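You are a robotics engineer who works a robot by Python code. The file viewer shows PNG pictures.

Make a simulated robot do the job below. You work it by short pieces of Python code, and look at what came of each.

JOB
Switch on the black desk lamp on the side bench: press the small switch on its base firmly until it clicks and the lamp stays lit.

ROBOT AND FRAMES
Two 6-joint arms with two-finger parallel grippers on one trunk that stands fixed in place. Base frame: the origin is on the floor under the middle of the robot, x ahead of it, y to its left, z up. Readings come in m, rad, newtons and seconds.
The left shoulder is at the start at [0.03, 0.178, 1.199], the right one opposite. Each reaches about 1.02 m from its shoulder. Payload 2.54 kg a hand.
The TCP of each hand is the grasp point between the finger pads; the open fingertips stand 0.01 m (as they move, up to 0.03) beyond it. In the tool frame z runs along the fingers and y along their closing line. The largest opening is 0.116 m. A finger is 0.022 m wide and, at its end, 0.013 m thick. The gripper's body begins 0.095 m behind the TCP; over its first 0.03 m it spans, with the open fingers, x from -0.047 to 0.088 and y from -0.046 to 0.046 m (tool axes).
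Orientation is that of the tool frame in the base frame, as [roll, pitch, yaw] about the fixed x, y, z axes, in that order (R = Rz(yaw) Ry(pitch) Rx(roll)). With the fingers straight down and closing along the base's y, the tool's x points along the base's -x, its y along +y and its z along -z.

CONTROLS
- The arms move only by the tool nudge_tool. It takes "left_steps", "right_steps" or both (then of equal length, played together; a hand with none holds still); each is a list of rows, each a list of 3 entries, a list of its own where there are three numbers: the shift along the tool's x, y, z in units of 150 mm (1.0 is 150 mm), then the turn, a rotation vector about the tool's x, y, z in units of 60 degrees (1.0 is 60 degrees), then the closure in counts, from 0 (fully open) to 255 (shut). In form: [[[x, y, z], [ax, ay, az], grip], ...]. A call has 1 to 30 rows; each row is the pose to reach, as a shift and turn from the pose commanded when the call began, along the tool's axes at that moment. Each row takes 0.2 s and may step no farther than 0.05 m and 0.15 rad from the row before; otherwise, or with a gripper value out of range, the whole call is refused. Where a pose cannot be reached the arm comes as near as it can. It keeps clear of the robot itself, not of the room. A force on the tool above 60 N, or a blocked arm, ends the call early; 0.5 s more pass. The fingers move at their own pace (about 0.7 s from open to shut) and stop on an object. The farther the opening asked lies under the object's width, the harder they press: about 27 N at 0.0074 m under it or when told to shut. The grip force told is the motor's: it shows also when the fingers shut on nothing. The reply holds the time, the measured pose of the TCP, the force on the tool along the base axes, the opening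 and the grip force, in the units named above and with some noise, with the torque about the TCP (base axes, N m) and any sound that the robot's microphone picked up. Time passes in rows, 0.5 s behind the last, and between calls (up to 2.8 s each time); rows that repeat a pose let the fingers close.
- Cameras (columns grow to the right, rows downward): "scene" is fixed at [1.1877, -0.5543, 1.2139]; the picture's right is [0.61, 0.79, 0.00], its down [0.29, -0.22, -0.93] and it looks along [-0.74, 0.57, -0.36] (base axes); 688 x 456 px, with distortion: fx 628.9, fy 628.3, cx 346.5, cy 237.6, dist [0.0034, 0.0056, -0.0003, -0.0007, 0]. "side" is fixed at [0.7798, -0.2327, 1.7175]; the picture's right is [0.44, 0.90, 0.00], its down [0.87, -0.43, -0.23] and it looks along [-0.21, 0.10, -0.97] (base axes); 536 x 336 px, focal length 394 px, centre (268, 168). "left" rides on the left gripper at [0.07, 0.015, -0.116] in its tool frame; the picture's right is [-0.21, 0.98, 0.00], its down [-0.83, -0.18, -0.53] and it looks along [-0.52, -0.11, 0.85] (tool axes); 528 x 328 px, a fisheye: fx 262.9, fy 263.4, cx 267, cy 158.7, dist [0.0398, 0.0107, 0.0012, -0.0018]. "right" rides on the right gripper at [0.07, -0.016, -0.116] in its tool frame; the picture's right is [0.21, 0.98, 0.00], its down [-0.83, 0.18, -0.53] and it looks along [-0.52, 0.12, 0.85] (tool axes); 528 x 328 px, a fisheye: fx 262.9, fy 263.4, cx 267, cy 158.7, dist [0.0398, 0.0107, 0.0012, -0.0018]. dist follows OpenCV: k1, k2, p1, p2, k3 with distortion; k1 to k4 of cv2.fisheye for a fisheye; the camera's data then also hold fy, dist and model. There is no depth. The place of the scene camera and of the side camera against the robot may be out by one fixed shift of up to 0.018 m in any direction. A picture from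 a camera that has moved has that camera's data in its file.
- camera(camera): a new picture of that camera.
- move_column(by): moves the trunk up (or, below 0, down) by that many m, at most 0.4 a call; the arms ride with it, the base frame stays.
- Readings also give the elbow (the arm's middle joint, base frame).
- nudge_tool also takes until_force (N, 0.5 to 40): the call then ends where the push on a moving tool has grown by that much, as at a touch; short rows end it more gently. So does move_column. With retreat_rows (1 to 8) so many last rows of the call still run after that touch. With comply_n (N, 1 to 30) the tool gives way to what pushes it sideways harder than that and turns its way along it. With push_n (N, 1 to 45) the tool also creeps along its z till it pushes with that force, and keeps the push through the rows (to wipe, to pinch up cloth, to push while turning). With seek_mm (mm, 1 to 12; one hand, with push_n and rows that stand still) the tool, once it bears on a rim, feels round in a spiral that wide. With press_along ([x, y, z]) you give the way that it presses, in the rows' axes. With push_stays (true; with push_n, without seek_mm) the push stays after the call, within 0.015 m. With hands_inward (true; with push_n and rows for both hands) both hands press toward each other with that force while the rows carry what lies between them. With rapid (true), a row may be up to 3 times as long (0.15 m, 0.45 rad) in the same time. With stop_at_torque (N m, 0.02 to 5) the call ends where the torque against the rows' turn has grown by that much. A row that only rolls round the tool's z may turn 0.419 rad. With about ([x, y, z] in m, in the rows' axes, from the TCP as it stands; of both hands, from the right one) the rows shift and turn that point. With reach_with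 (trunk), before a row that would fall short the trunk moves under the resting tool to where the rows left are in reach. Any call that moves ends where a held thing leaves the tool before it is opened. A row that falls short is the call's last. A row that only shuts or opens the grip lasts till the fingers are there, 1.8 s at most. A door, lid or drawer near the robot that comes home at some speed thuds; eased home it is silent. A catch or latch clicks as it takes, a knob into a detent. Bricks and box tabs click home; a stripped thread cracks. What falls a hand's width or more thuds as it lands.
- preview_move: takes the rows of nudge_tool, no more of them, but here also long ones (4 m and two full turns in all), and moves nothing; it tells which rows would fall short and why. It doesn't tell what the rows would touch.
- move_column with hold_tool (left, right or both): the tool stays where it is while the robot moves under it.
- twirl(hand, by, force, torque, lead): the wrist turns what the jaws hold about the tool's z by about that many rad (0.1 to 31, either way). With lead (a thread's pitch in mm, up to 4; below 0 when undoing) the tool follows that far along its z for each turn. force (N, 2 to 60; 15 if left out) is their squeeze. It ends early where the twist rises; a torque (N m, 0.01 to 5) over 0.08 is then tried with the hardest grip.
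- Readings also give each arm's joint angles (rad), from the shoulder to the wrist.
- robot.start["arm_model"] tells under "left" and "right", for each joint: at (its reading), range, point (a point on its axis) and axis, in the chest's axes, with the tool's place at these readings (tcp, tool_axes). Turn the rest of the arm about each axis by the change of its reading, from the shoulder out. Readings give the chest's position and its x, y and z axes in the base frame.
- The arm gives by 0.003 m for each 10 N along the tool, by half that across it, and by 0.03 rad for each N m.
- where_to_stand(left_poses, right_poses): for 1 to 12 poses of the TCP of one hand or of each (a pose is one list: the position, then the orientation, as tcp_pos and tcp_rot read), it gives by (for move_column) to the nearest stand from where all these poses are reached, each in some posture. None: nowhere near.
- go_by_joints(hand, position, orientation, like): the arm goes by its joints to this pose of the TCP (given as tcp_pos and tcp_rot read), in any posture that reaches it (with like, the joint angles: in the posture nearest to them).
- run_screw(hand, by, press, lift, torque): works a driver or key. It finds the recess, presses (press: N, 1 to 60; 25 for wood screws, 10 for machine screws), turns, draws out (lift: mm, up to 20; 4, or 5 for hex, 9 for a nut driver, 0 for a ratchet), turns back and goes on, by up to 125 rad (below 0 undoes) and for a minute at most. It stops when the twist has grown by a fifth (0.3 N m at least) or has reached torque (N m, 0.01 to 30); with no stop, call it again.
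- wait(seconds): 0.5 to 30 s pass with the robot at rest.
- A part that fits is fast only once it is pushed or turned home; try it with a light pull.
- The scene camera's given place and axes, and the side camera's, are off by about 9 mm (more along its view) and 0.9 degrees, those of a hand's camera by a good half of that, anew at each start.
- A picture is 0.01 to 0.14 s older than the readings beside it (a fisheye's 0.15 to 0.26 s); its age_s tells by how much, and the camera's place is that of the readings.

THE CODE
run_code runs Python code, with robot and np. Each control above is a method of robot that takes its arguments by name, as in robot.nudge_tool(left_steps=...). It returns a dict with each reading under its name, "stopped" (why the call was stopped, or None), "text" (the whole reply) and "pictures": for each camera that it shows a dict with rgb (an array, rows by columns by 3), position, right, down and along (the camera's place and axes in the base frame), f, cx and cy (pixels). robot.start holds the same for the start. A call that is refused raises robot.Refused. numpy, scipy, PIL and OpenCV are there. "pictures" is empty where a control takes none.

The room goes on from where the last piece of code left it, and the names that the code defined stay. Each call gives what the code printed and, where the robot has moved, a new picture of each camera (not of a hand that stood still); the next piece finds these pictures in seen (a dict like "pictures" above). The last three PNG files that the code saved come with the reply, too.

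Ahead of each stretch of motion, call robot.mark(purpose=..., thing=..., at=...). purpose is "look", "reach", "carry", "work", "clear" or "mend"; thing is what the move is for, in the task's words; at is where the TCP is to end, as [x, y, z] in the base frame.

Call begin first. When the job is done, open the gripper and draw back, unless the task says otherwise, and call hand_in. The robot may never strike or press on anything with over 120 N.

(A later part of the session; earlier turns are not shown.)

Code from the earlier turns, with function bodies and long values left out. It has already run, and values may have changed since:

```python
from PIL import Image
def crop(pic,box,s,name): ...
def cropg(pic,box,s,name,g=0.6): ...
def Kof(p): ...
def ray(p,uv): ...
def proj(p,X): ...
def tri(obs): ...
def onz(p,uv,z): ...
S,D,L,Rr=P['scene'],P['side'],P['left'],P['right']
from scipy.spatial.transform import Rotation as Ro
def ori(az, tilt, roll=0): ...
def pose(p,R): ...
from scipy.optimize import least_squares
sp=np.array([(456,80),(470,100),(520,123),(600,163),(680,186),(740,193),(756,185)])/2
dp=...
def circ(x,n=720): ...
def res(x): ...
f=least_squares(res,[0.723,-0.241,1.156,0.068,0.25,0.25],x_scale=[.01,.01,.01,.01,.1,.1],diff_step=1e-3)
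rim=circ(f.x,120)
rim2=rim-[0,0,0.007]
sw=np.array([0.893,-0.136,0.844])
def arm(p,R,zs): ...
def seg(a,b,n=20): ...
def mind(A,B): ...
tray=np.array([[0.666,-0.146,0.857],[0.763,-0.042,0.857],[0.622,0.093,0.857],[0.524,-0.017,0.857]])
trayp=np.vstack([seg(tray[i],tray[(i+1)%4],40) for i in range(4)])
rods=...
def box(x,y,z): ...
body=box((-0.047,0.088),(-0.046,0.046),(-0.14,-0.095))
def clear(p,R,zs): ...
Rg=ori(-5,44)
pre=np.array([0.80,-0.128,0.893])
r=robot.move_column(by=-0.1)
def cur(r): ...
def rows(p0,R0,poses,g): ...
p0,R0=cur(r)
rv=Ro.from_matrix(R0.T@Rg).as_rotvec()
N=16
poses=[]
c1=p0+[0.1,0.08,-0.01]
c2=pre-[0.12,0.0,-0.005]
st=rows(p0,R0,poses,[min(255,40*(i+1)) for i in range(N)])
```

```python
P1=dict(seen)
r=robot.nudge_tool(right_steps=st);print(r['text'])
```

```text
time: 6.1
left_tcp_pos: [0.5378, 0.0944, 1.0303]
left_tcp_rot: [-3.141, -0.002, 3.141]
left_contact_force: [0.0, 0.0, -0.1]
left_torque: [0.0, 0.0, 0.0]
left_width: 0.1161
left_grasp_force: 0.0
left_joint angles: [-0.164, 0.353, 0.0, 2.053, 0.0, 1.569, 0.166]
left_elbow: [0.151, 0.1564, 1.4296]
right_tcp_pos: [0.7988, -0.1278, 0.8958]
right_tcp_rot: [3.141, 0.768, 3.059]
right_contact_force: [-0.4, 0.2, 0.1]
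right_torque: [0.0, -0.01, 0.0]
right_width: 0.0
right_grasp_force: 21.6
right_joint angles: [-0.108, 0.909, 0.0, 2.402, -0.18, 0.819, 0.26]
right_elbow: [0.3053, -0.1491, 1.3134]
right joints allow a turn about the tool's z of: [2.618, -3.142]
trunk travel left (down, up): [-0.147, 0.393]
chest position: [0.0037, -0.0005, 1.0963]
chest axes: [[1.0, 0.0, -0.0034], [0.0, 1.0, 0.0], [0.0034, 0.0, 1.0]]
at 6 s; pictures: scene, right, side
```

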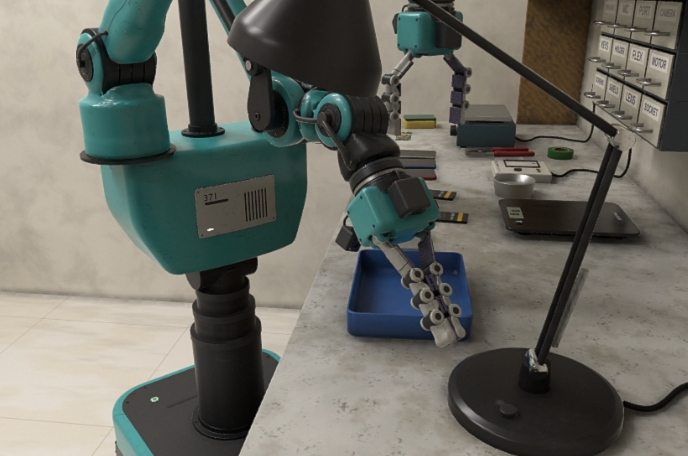

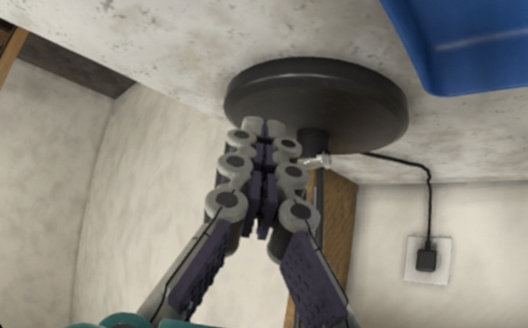

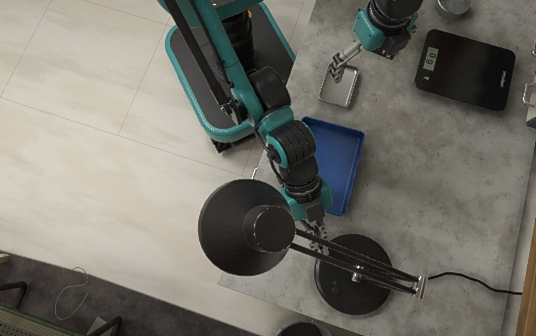

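```python
from PIL import ImageDraw
P2=dict(seen);r2=r
p,R=cur(r)
def avg(cam,n=4):
    ps=[robot.camera(camera=cam)['pictures'][cam] for _ in range(n)]
    q=dict(ps[-1]);q['rgb']=np.mean([x['rgb'] for x in ps],0).astype(np.uint8)
    for k in('position','right','down','along'): q[k]=np.mean([x[k] for x in ps],0)
    return q
def over(pic,box,s,name,pts=(),g=0.7):
    a=(255*(pic['rgb']/255.)**g).astype(np.uint8)
    im=Image.fromarray(a).crop(box);im=im.resize((im.width*s,im.height*s),Image.BICUBIC);d=ImageDraw.Draw(im)
    for X,c in pts:
        for u in proj(pic,X):
            x,y=(u[0]+.5-box[0])*s,(u[1]+.5-box[1])*s;d.ellipse([x-3,y-3,x+3,y+3],fill=c)
    im.save(name)
def tipbox(p,R,z): return p+np.array([[a,b,z] for a in(-.011,.011) for b in(-.013,0,.013)])@R.T
P2={c:avg(c) for c in('scene','side','right')}
pts=[(tipbox(p,R,0.02),'red'),(tipbox(p,R,0.03),'yellow'),(sw,'lime'),(p,'cyan')]
over(P2['scene'],(400,280,560,430),7,'a.png',pts);over(P2['right'],(210,50,350,180),8,'b.png',pts);over(P2['side'],(285,205,385,305),10,'c.png',pts)
```

```text
at 6 s; pictures: a.png, b.png, c.png
```

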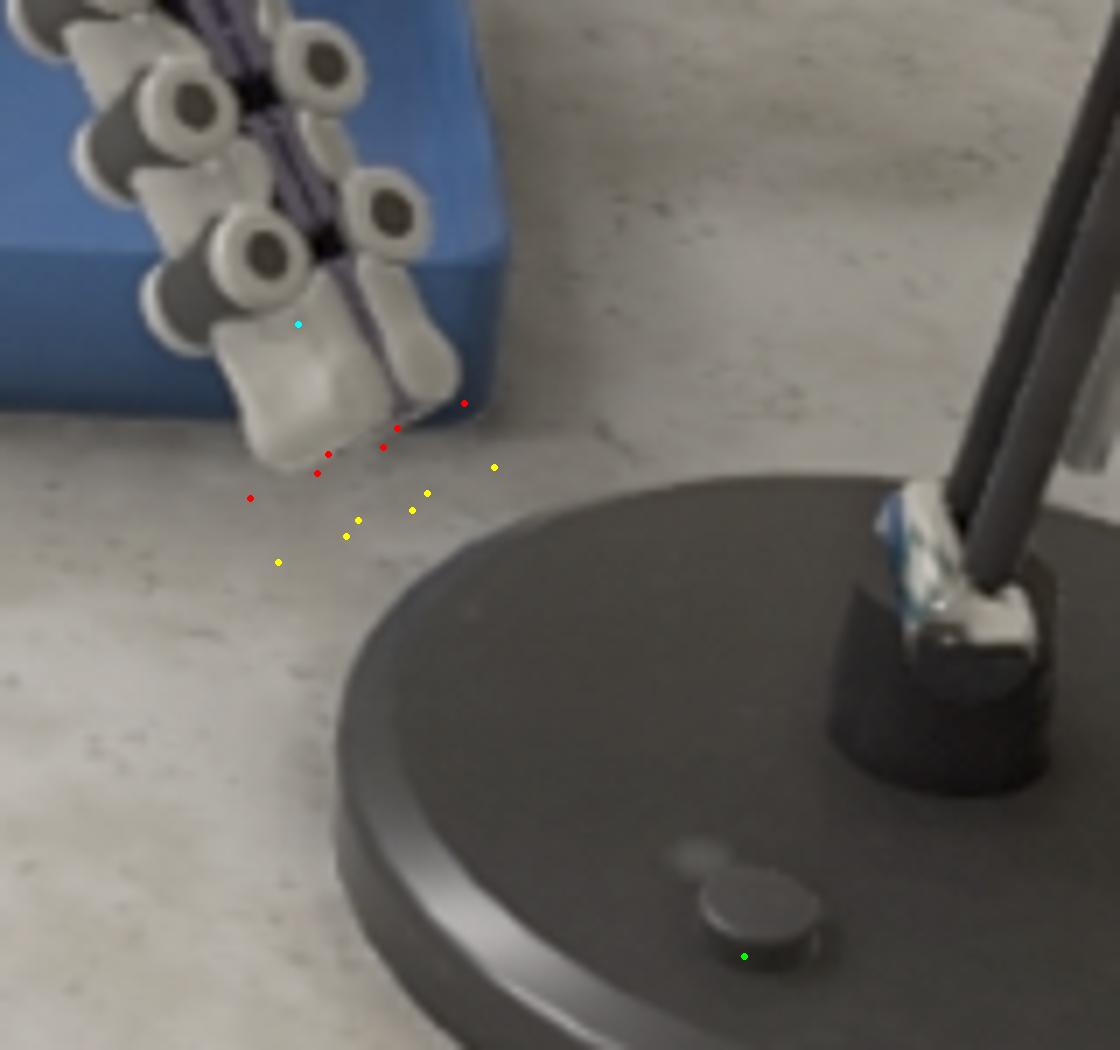

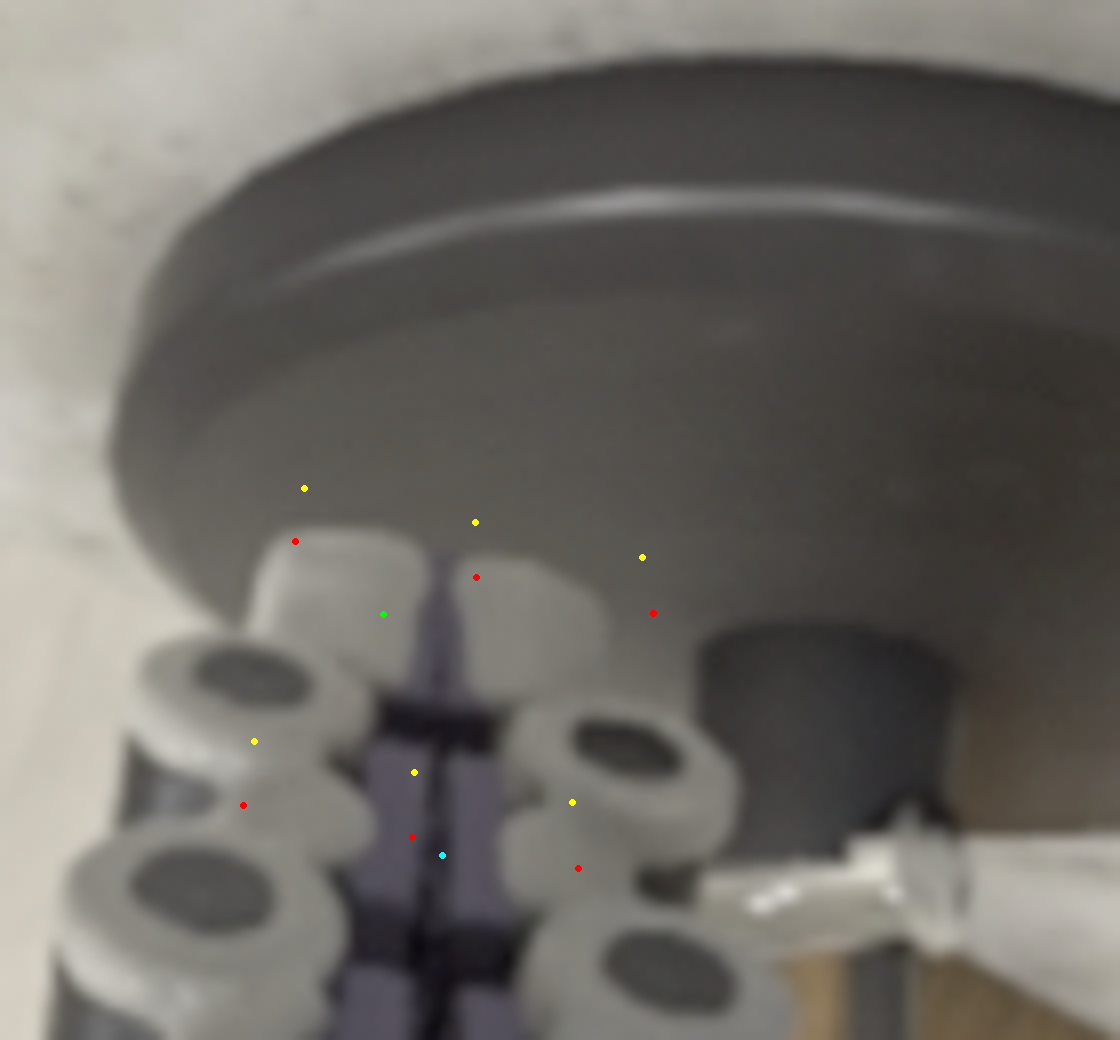

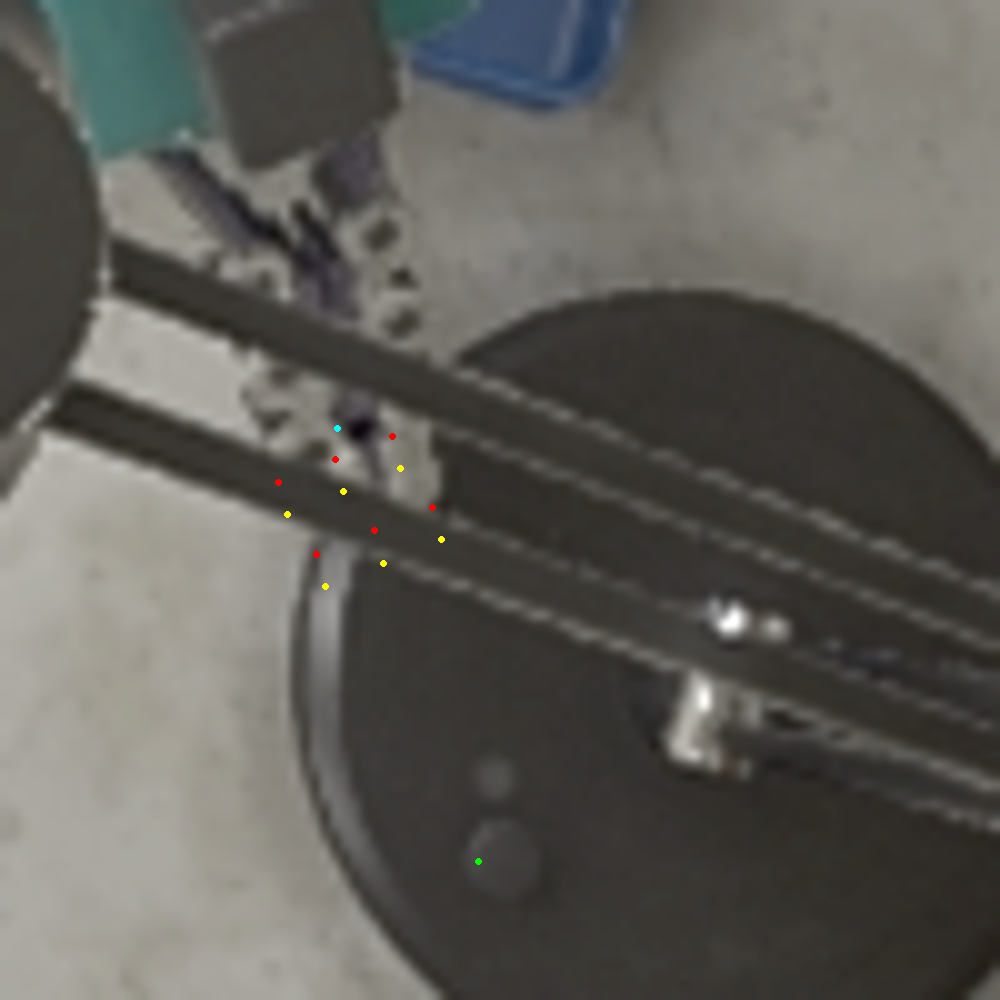

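```python
S2,D2,H2=P2['scene'],P2['side'],P2['right']
su=lambda x,y:(400+x/7-.5,280+y/7-.5)
du=lambda x,y:(285+x/10-.5,205+y/10-.5)
hu=lambda x,y:(210+x/8-.5,50+y/8-.5)
g,e=tri([(S2,su(327,243)),(D2,du(358,428))]);print('gap',g,e,'tool',R.T@(g-p))
s_,e=tri([(S2,su(760,906)),(D2,du(503,858))]);print('switch',s_,e)
# hand camera: features on the +x face of the fingers
for n,uv in(('gap',hu(440,722)),('tip',hu(443,548)),('kn-',hu(253,678)),('kn+',hu(627,748))):
    o,d=ray(H2,uv);o=R.T@(o-p);d=R.T@d;print(n,o+d*(0.011-o[0])/d[0])
for n,uv in(('gap',su(327,243)),('tip',su(405,415)),('kn-',su(264,255)),('kn+',su(391,210))):
    o,d=ray(S2,uv);o=R.T@(o-p);d=R.T@d;x=(R.T@(g-p))[0];print('S',n,o+d*(x-o[0])/d[0])
w,m,e_,_,_=arm(p,R,1.0978)
pts=[(w,'red'),(m,'yellow'),(rim,'lime')]
over(S2,(200,0,460,270),4,'a.png',pts);over(D2,(180,20,350,240),5,'b.png',pts)
```

```text
gap [ 0.8006 -0.1254  0.9092] [0.0005, 0.0005] tool [-0.0105  0.0025 -0.0086]
switch [ 0.8931 -0.1324  0.8506] [0.0008, 0.0008]
gap [ 0.011  -0.0025 -0.0027]
tip [ 0.011  -0.0024  0.024 ]
kn- [ 0.011  -0.0142 -0.0017]
kn+ [ 0.011   0.0094 -0.0013]
S gap [-0.0105  0.0031 -0.0084]
S tip [-0.0105  0.0028  0.0185]
S kn- [-0.0105 -0.0082 -0.0098]
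S kn+ [-0.0105  0.0164 -0.01  ]
at 6 s; pictures: a.png, b.png
```

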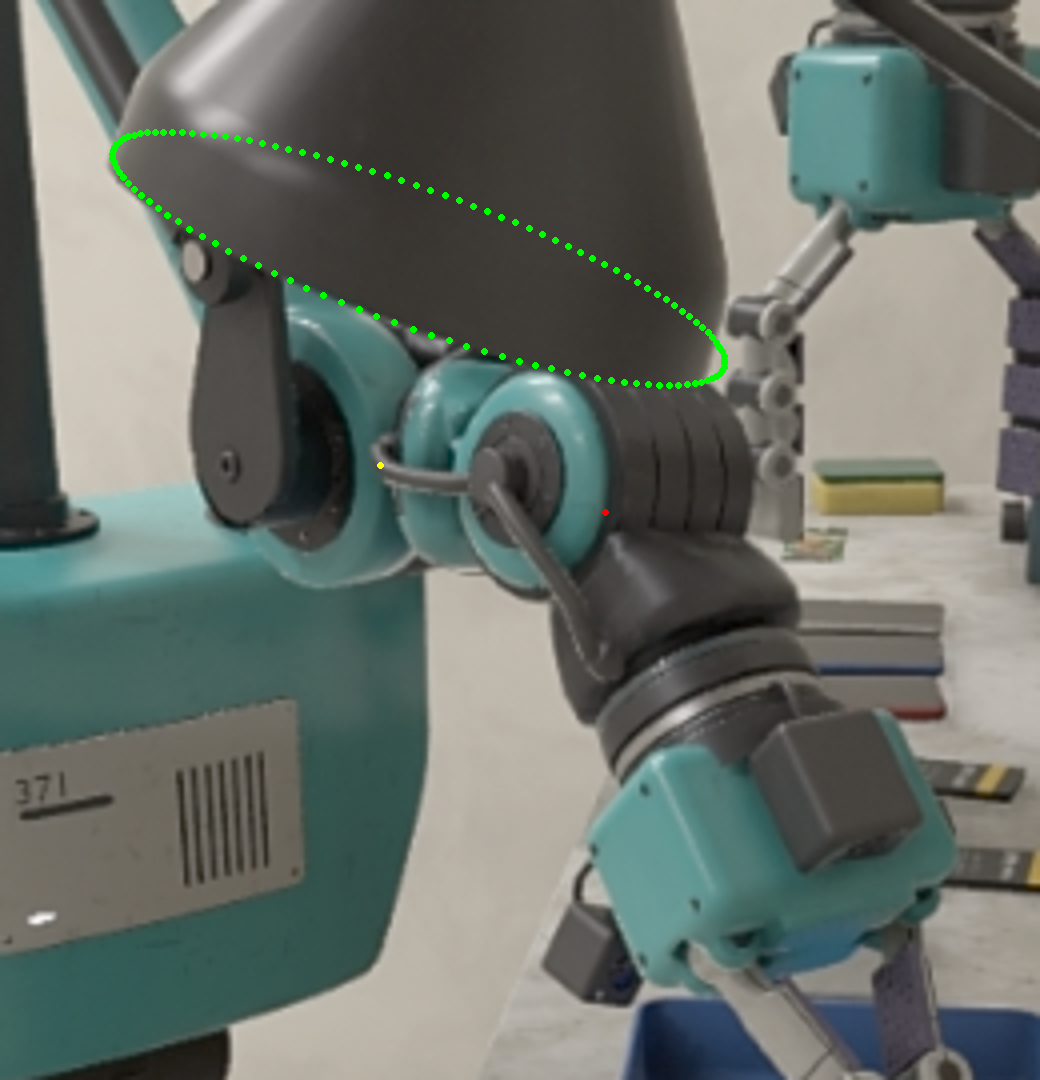

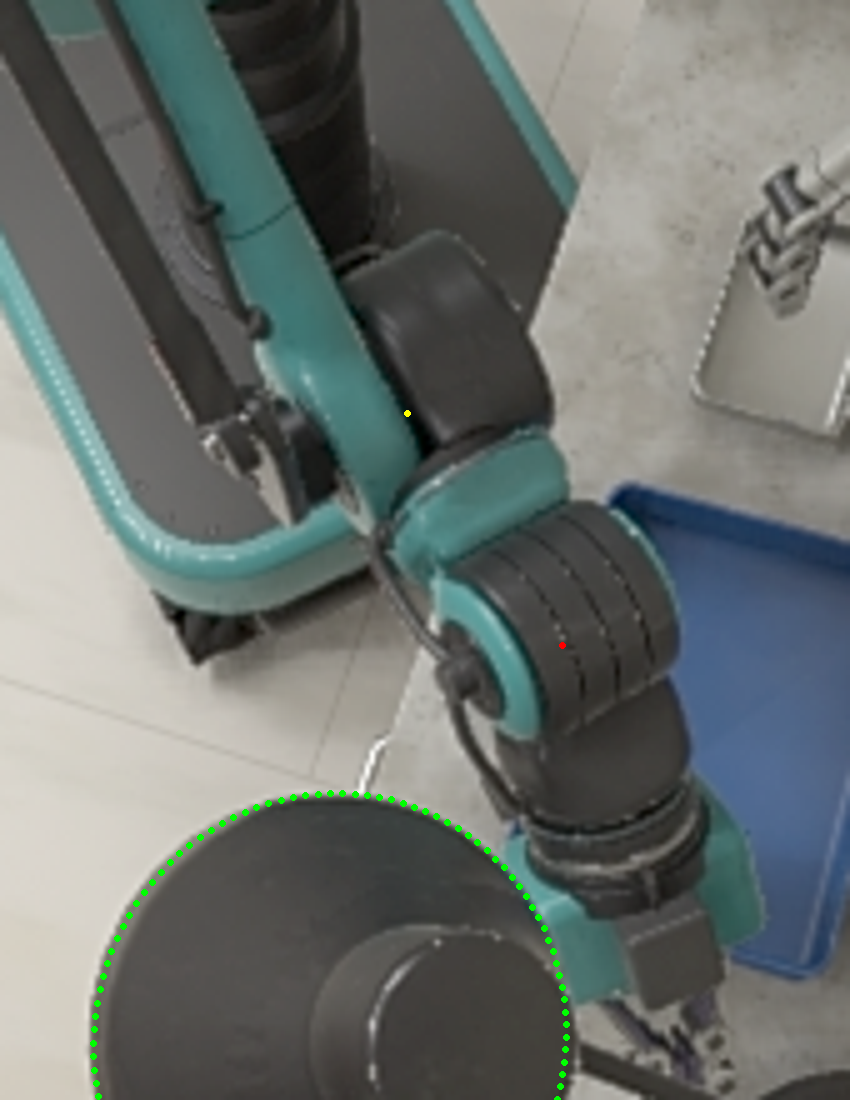

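```python
br,e=tri([(S2,(200+197/4,262/4)),(D2,(180+210/5,20+445/5))])
dl=np.array([0.088,-0.0067,-0.016])
print('bracket',br,e,'clear',mind(seg(br,br+dl),rim))
assert mind(seg(br,br+dl),rim)>0.04
robot.mark(purpose='reach',thing='switch on the base of the black desk lamp',at=(p+dl).tolist())
N=8;poses=[(p+dl*(0.5-0.5*np.cos(np.pi*i/N)),R) for i in range(1,N+1)]
r=robot.nudge_tool(right_steps=rows(p,R,poses,255));print(r['text'])
p,R=cur(r)
P3={c:avg(c) for c in('scene','side','right')}
over(P3['scene'],(440,320,580,450),8,'a.png');over(P3['right'],(200,40,340,170),8,'b.png');over(P3['side'],(285,225,385,325),10,'c.png')
```

```text
bracket [ 0.5405 -0.1935  1.1384] [0.0025, 0.0025] clear 0.05876475245093745
time: 8.0
left_tcp_pos: [0.5378, 0.0944, 1.0303]
left_tcp_rot: [-3.141, -0.002, 3.141]
left_contact_force: [0.2, 1.3, -0.4]
left_torque: [-0.03, 0.01, 0.0]
left_width: 0.1161
left_grasp_force: 0.0
left_joint angles: [-0.166, 0.351, 0.0, 2.053, 0.0, 1.569, 0.166]
left_elbow: [0.151, 0.1564, 1.4296]
right_tcp_pos: [0.8859, -0.135, 0.8792]
right_tcp_rot: [-3.141, 0.764, 3.059]
right_contact_force: [-0.2, -0.3, 1.4]
right_torque: [0.03, 0.04, 0.0]
right_width: 0.0
right_grasp_force: 22.1
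right_joint angles: [-0.084, 1.127, 0.0, 2.192, -0.157, 0.815, 0.229]
right_elbow: [0.3481, -0.1525, 1.2506]
right joints allow a turn about the tool's z of: [2.793, -3.142]
trunk travel left (down, up): [-0.147, 0.393]
chest position: [0.0041, -0.0006, 1.0963]
chest axes: [[1.0, 0.0, -0.0038], [0.0, 1.0, 0.0001], [0.0038, -0.0001, 1.0]]
at 8 s; pictures: scene, right, side, a.png, b.png, c.png
```

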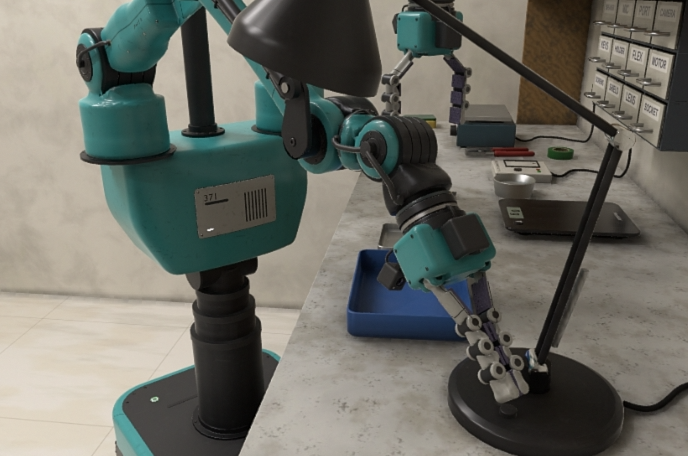

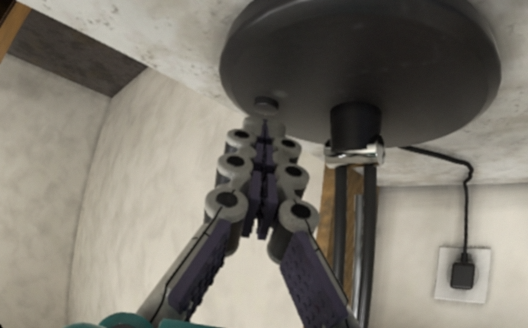

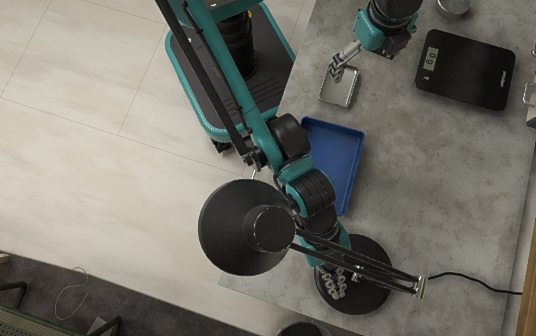

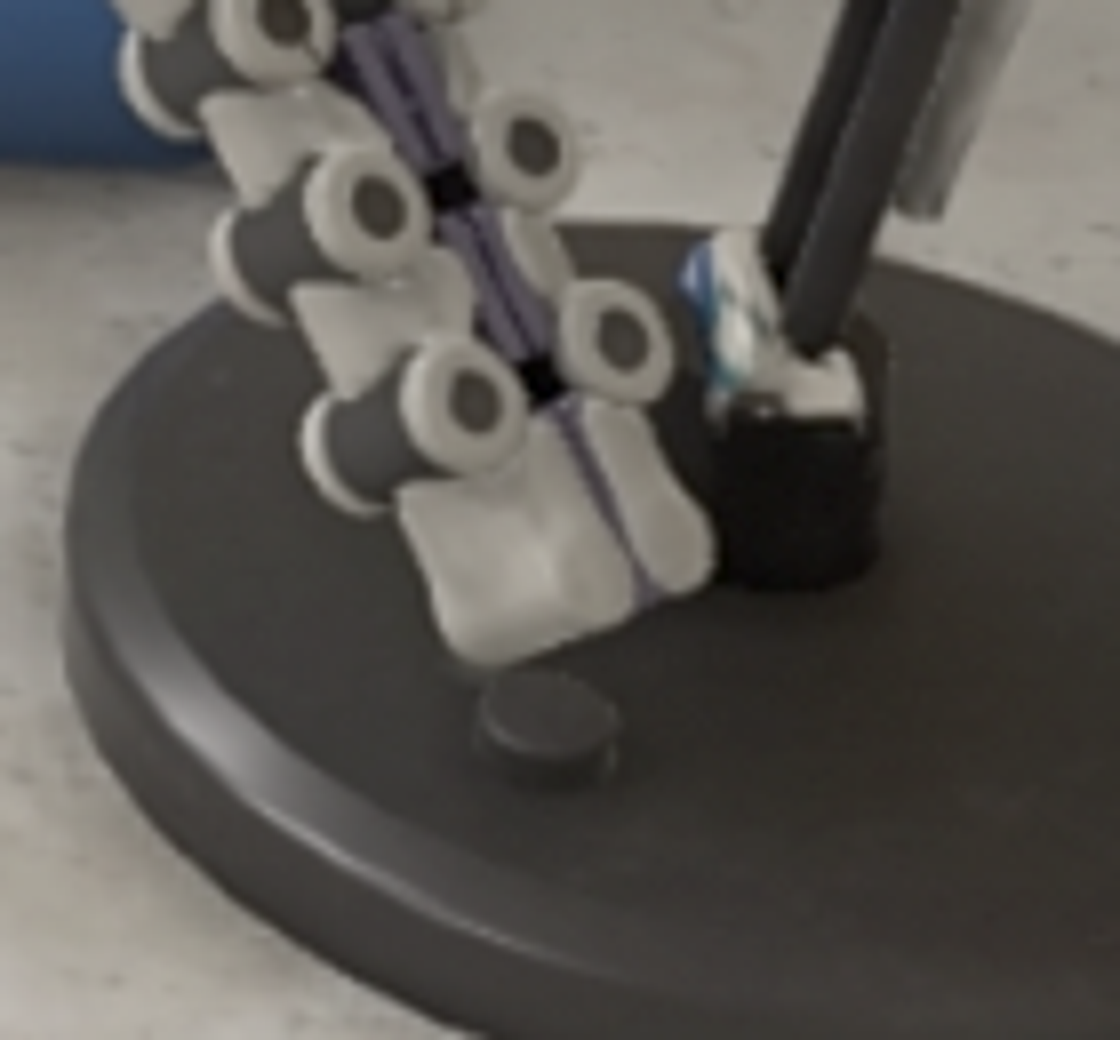

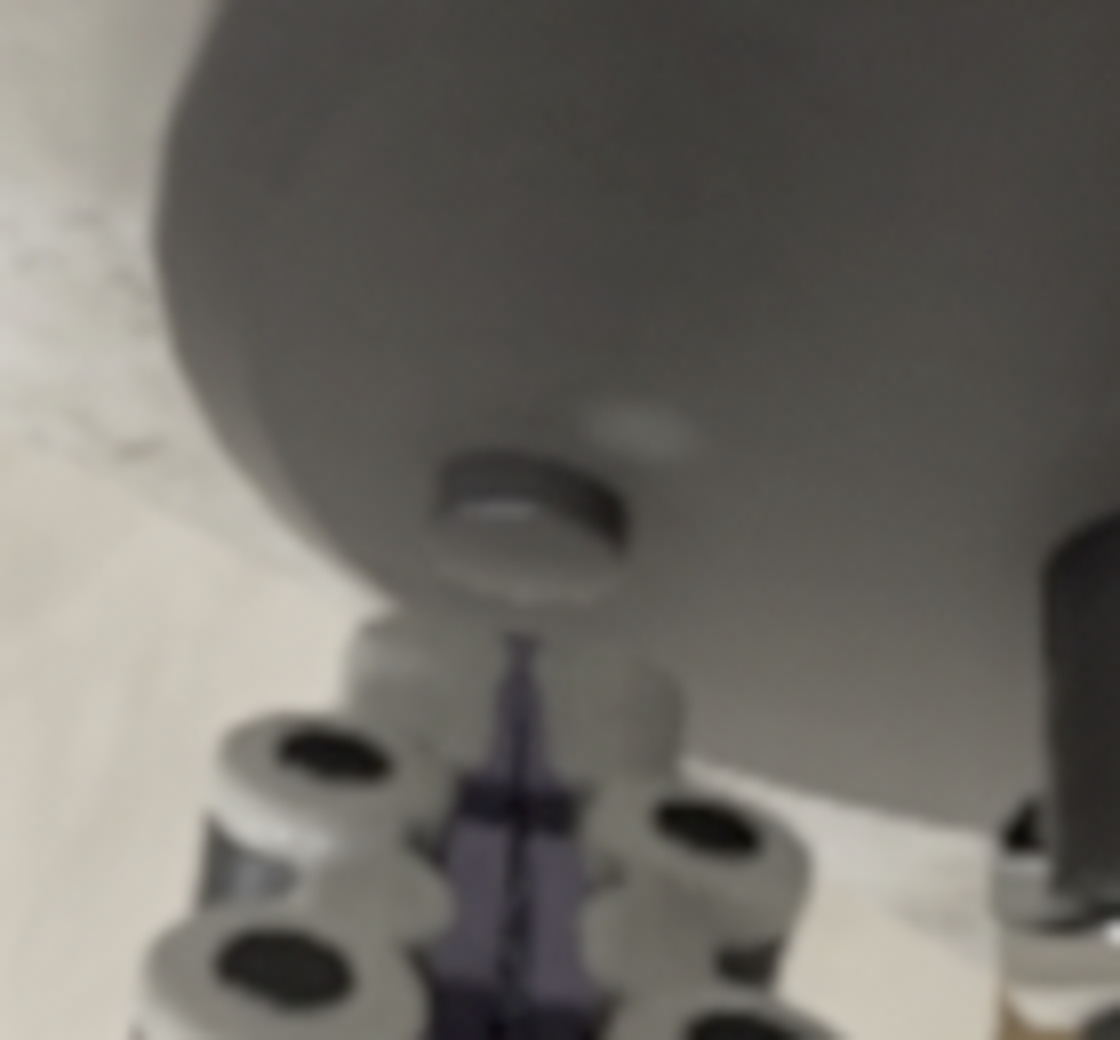

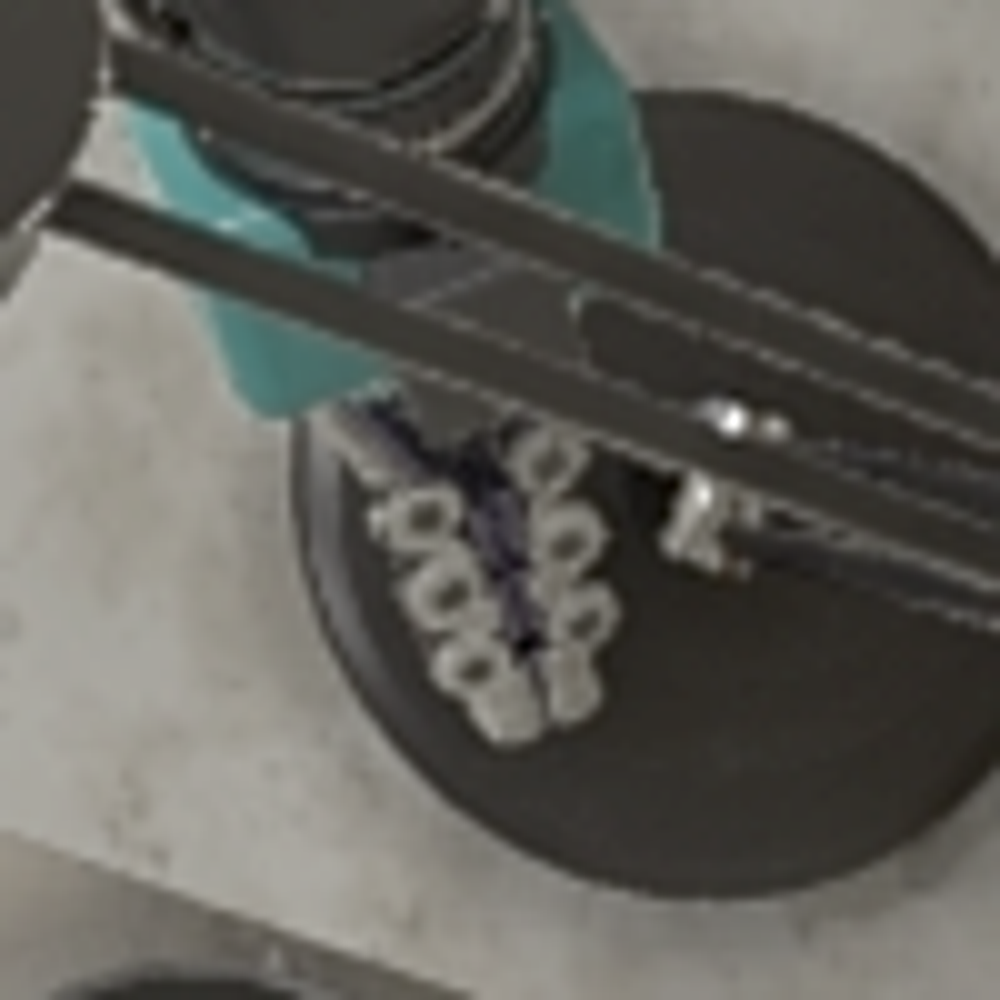

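```python
g,e=tri([(P3['scene'],(440+540/8-.5,320+380/8-.5)),(P3['side'],(285+528/10-.5,225+641/10-.5))])
edge=g+R@[0.0195,0,0.0255];off=s_-edge;print(g,e,edge,off)
assert np.linalg.norm(off[:2])<0.004
lat=np.array([off[0],off[1],0])
robot.mark(purpose='work',thing='switch on the base of the black desk lamp',at=(p+off-[0,0,0.003]).tolist())
ds=[0.002,0.005,0.007]+list(np.arange(0.0085,0.021,0.001))
poses=[(p+lat*min(1,d/0.007)-[0,0,d],R) for d in ds]
r=robot.nudge_tool(right_steps=rows(p,R,poses,255),until_force=14);print(r['text'])
```

```text
[ 0.8866 -0.1315  0.8929] [0.0011, 0.0011] [ 0.8902 -0.1318  0.861 ] [ 0.0029 -0.0006 -0.0103]
time: 11.1
left_tcp_pos: [0.5375, 0.0945, 1.0304]
left_tcp_rot: [-3.141, -0.002, 3.141]
left_contact_force: [0.5, 0.3, 0.0]
left_torque: [0.0, -0.01, 0.0]
left_width: 0.1161
left_grasp_force: 0.2
left_joint angles: [-0.164, 0.353, 0.0, 2.053, 0.0, 1.569, 0.166]
left_elbow: [0.1519, 0.1588, 1.4321]
right_tcp_pos: [0.8893, -0.1356, 0.869]
right_tcp_rot: [-3.139, 0.777, 3.06]
right_contact_force: [-1.0, -1.4, 4.2]
right_torque: [0.0, 0.02, -0.03]
right_width: 0.0
right_grasp_force: 21.0
right_joint angles: [-0.084, 1.157, 0.0, 2.203, -0.162, 0.805, 0.23]
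right_elbow: [0.3527, -0.1506, 1.2422]
right joints allow a turn about the tool's z of: [2.793, -3.142]
trunk travel left (down, up): [-0.147, 0.393]
chest position: [0.0033, -0.0006, 1.0962]
chest axes: [[1.0, 0.0, -0.0031], [0.0, 1.0, 0.0001], [0.0031, -0.0001, 1.0]]
heard: click
stopped in row 13 (right hand): the force on the tool changed by as much as was asked; the commanded pose now lies on the row's line, as far along as the tool got
at 11 s; pictures: scene, right, side
```

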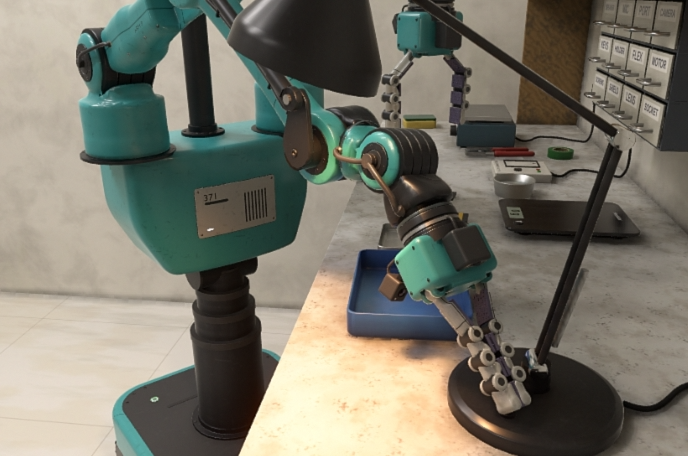

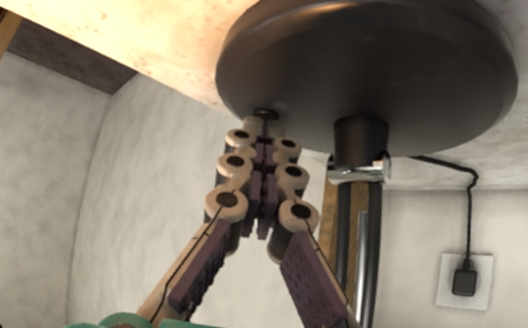

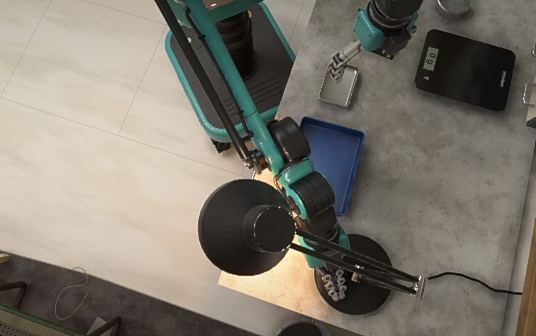

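```python
from scipy.interpolate import PchipInterpolator
p,R=cur(r)
W=np.array([p,p+[-0.001,0,0.011],[0.86,-0.132,0.888],[0.80,-0.128,0.896],[0.71,-0.132,0.922],[0.68,-0.135,0.935],[0.68,-0.135,0.935]])
f_=PchipInterpolator([0,2,4,6,9,12,13],W)
poses=[(f_(i),R) for i in range(1,13)]
cl=[clear(q,R,1.0978) for q,_ in poses];print(min(c['shade'] for c in cl),min(c['tray'] for c in cl))
assert min(c['shade'] for c in cl)>0.085 and min(c['tray'] for c in cl)>0.025
robot.mark(purpose='clear',thing='switch on the base of the black desk lamp',at=W[-1].tolist())
r=robot.nudge_tool(right_steps=rows(p,R,poses,[255]*7+[200,130,60,0,0]));print(r['text'])
```

```text
0.095 0.035
time: 13.8
left_tcp_pos: [0.5378, 0.0944, 1.0303]
left_tcp_rot: [-3.141, -0.002, 3.141]
left_contact_force: [-0.5, 0.3, -0.3]
left_torque: [0.01, 0.02, 0.01]
left_width: 0.1161
left_grasp_force: 0.1
left_joint angles: [-0.164, 0.354, 0.0, 2.053, 0.0, 1.569, 0.166]
left_elbow: [0.1501, 0.1571, 1.4295]
right_tcp_pos: [0.6792, -0.1352, 0.9357]
right_tcp_rot: [3.139, 0.776, 3.051]
right_contact_force: [-0.1, 0.3, 0.5]
right_torque: [-0.02, 0.0, 0.03]
right_width: 0.1161
right_grasp_force: 0.0
right_joint angles: [-0.122, 0.613, 0.0, 2.571, -0.204, 0.813, 0.295]
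right_elbow: [0.2341, -0.1546, 1.3871]
right joints allow a turn about the tool's z of: [2.618, -3.316]
trunk travel left (down, up): [-0.147, 0.393]
chest position: [0.0032, -0.0005, 1.0963]
chest axes: [[1.0, 0.0, -0.0029], [0.0, 1.0, 0.0], [0.0029, 0.0, 1.0]]
at 14 s; pictures: scene, right, side
```

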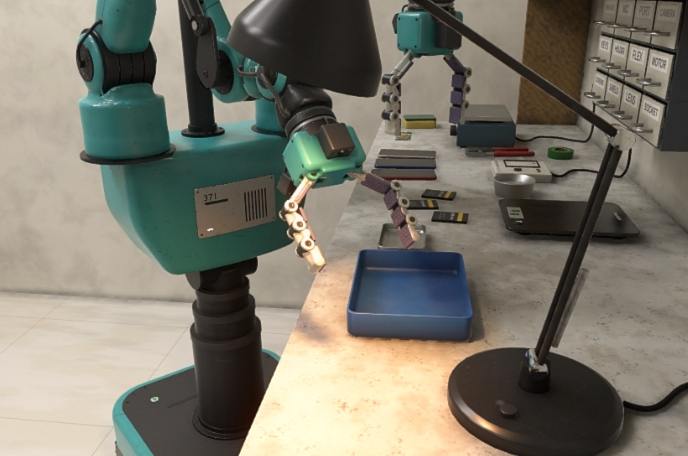

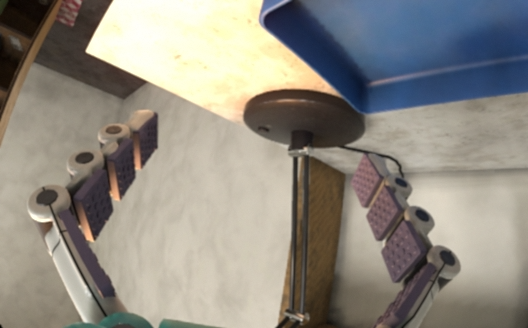

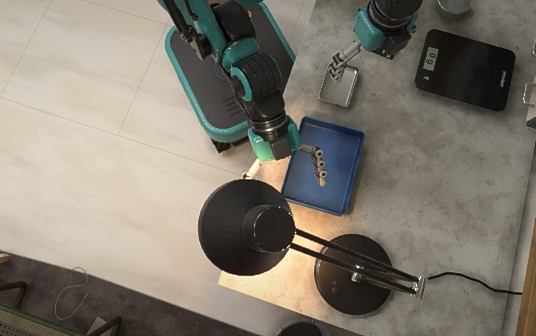

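Request:
hand_in()

```text
Handed in.
```

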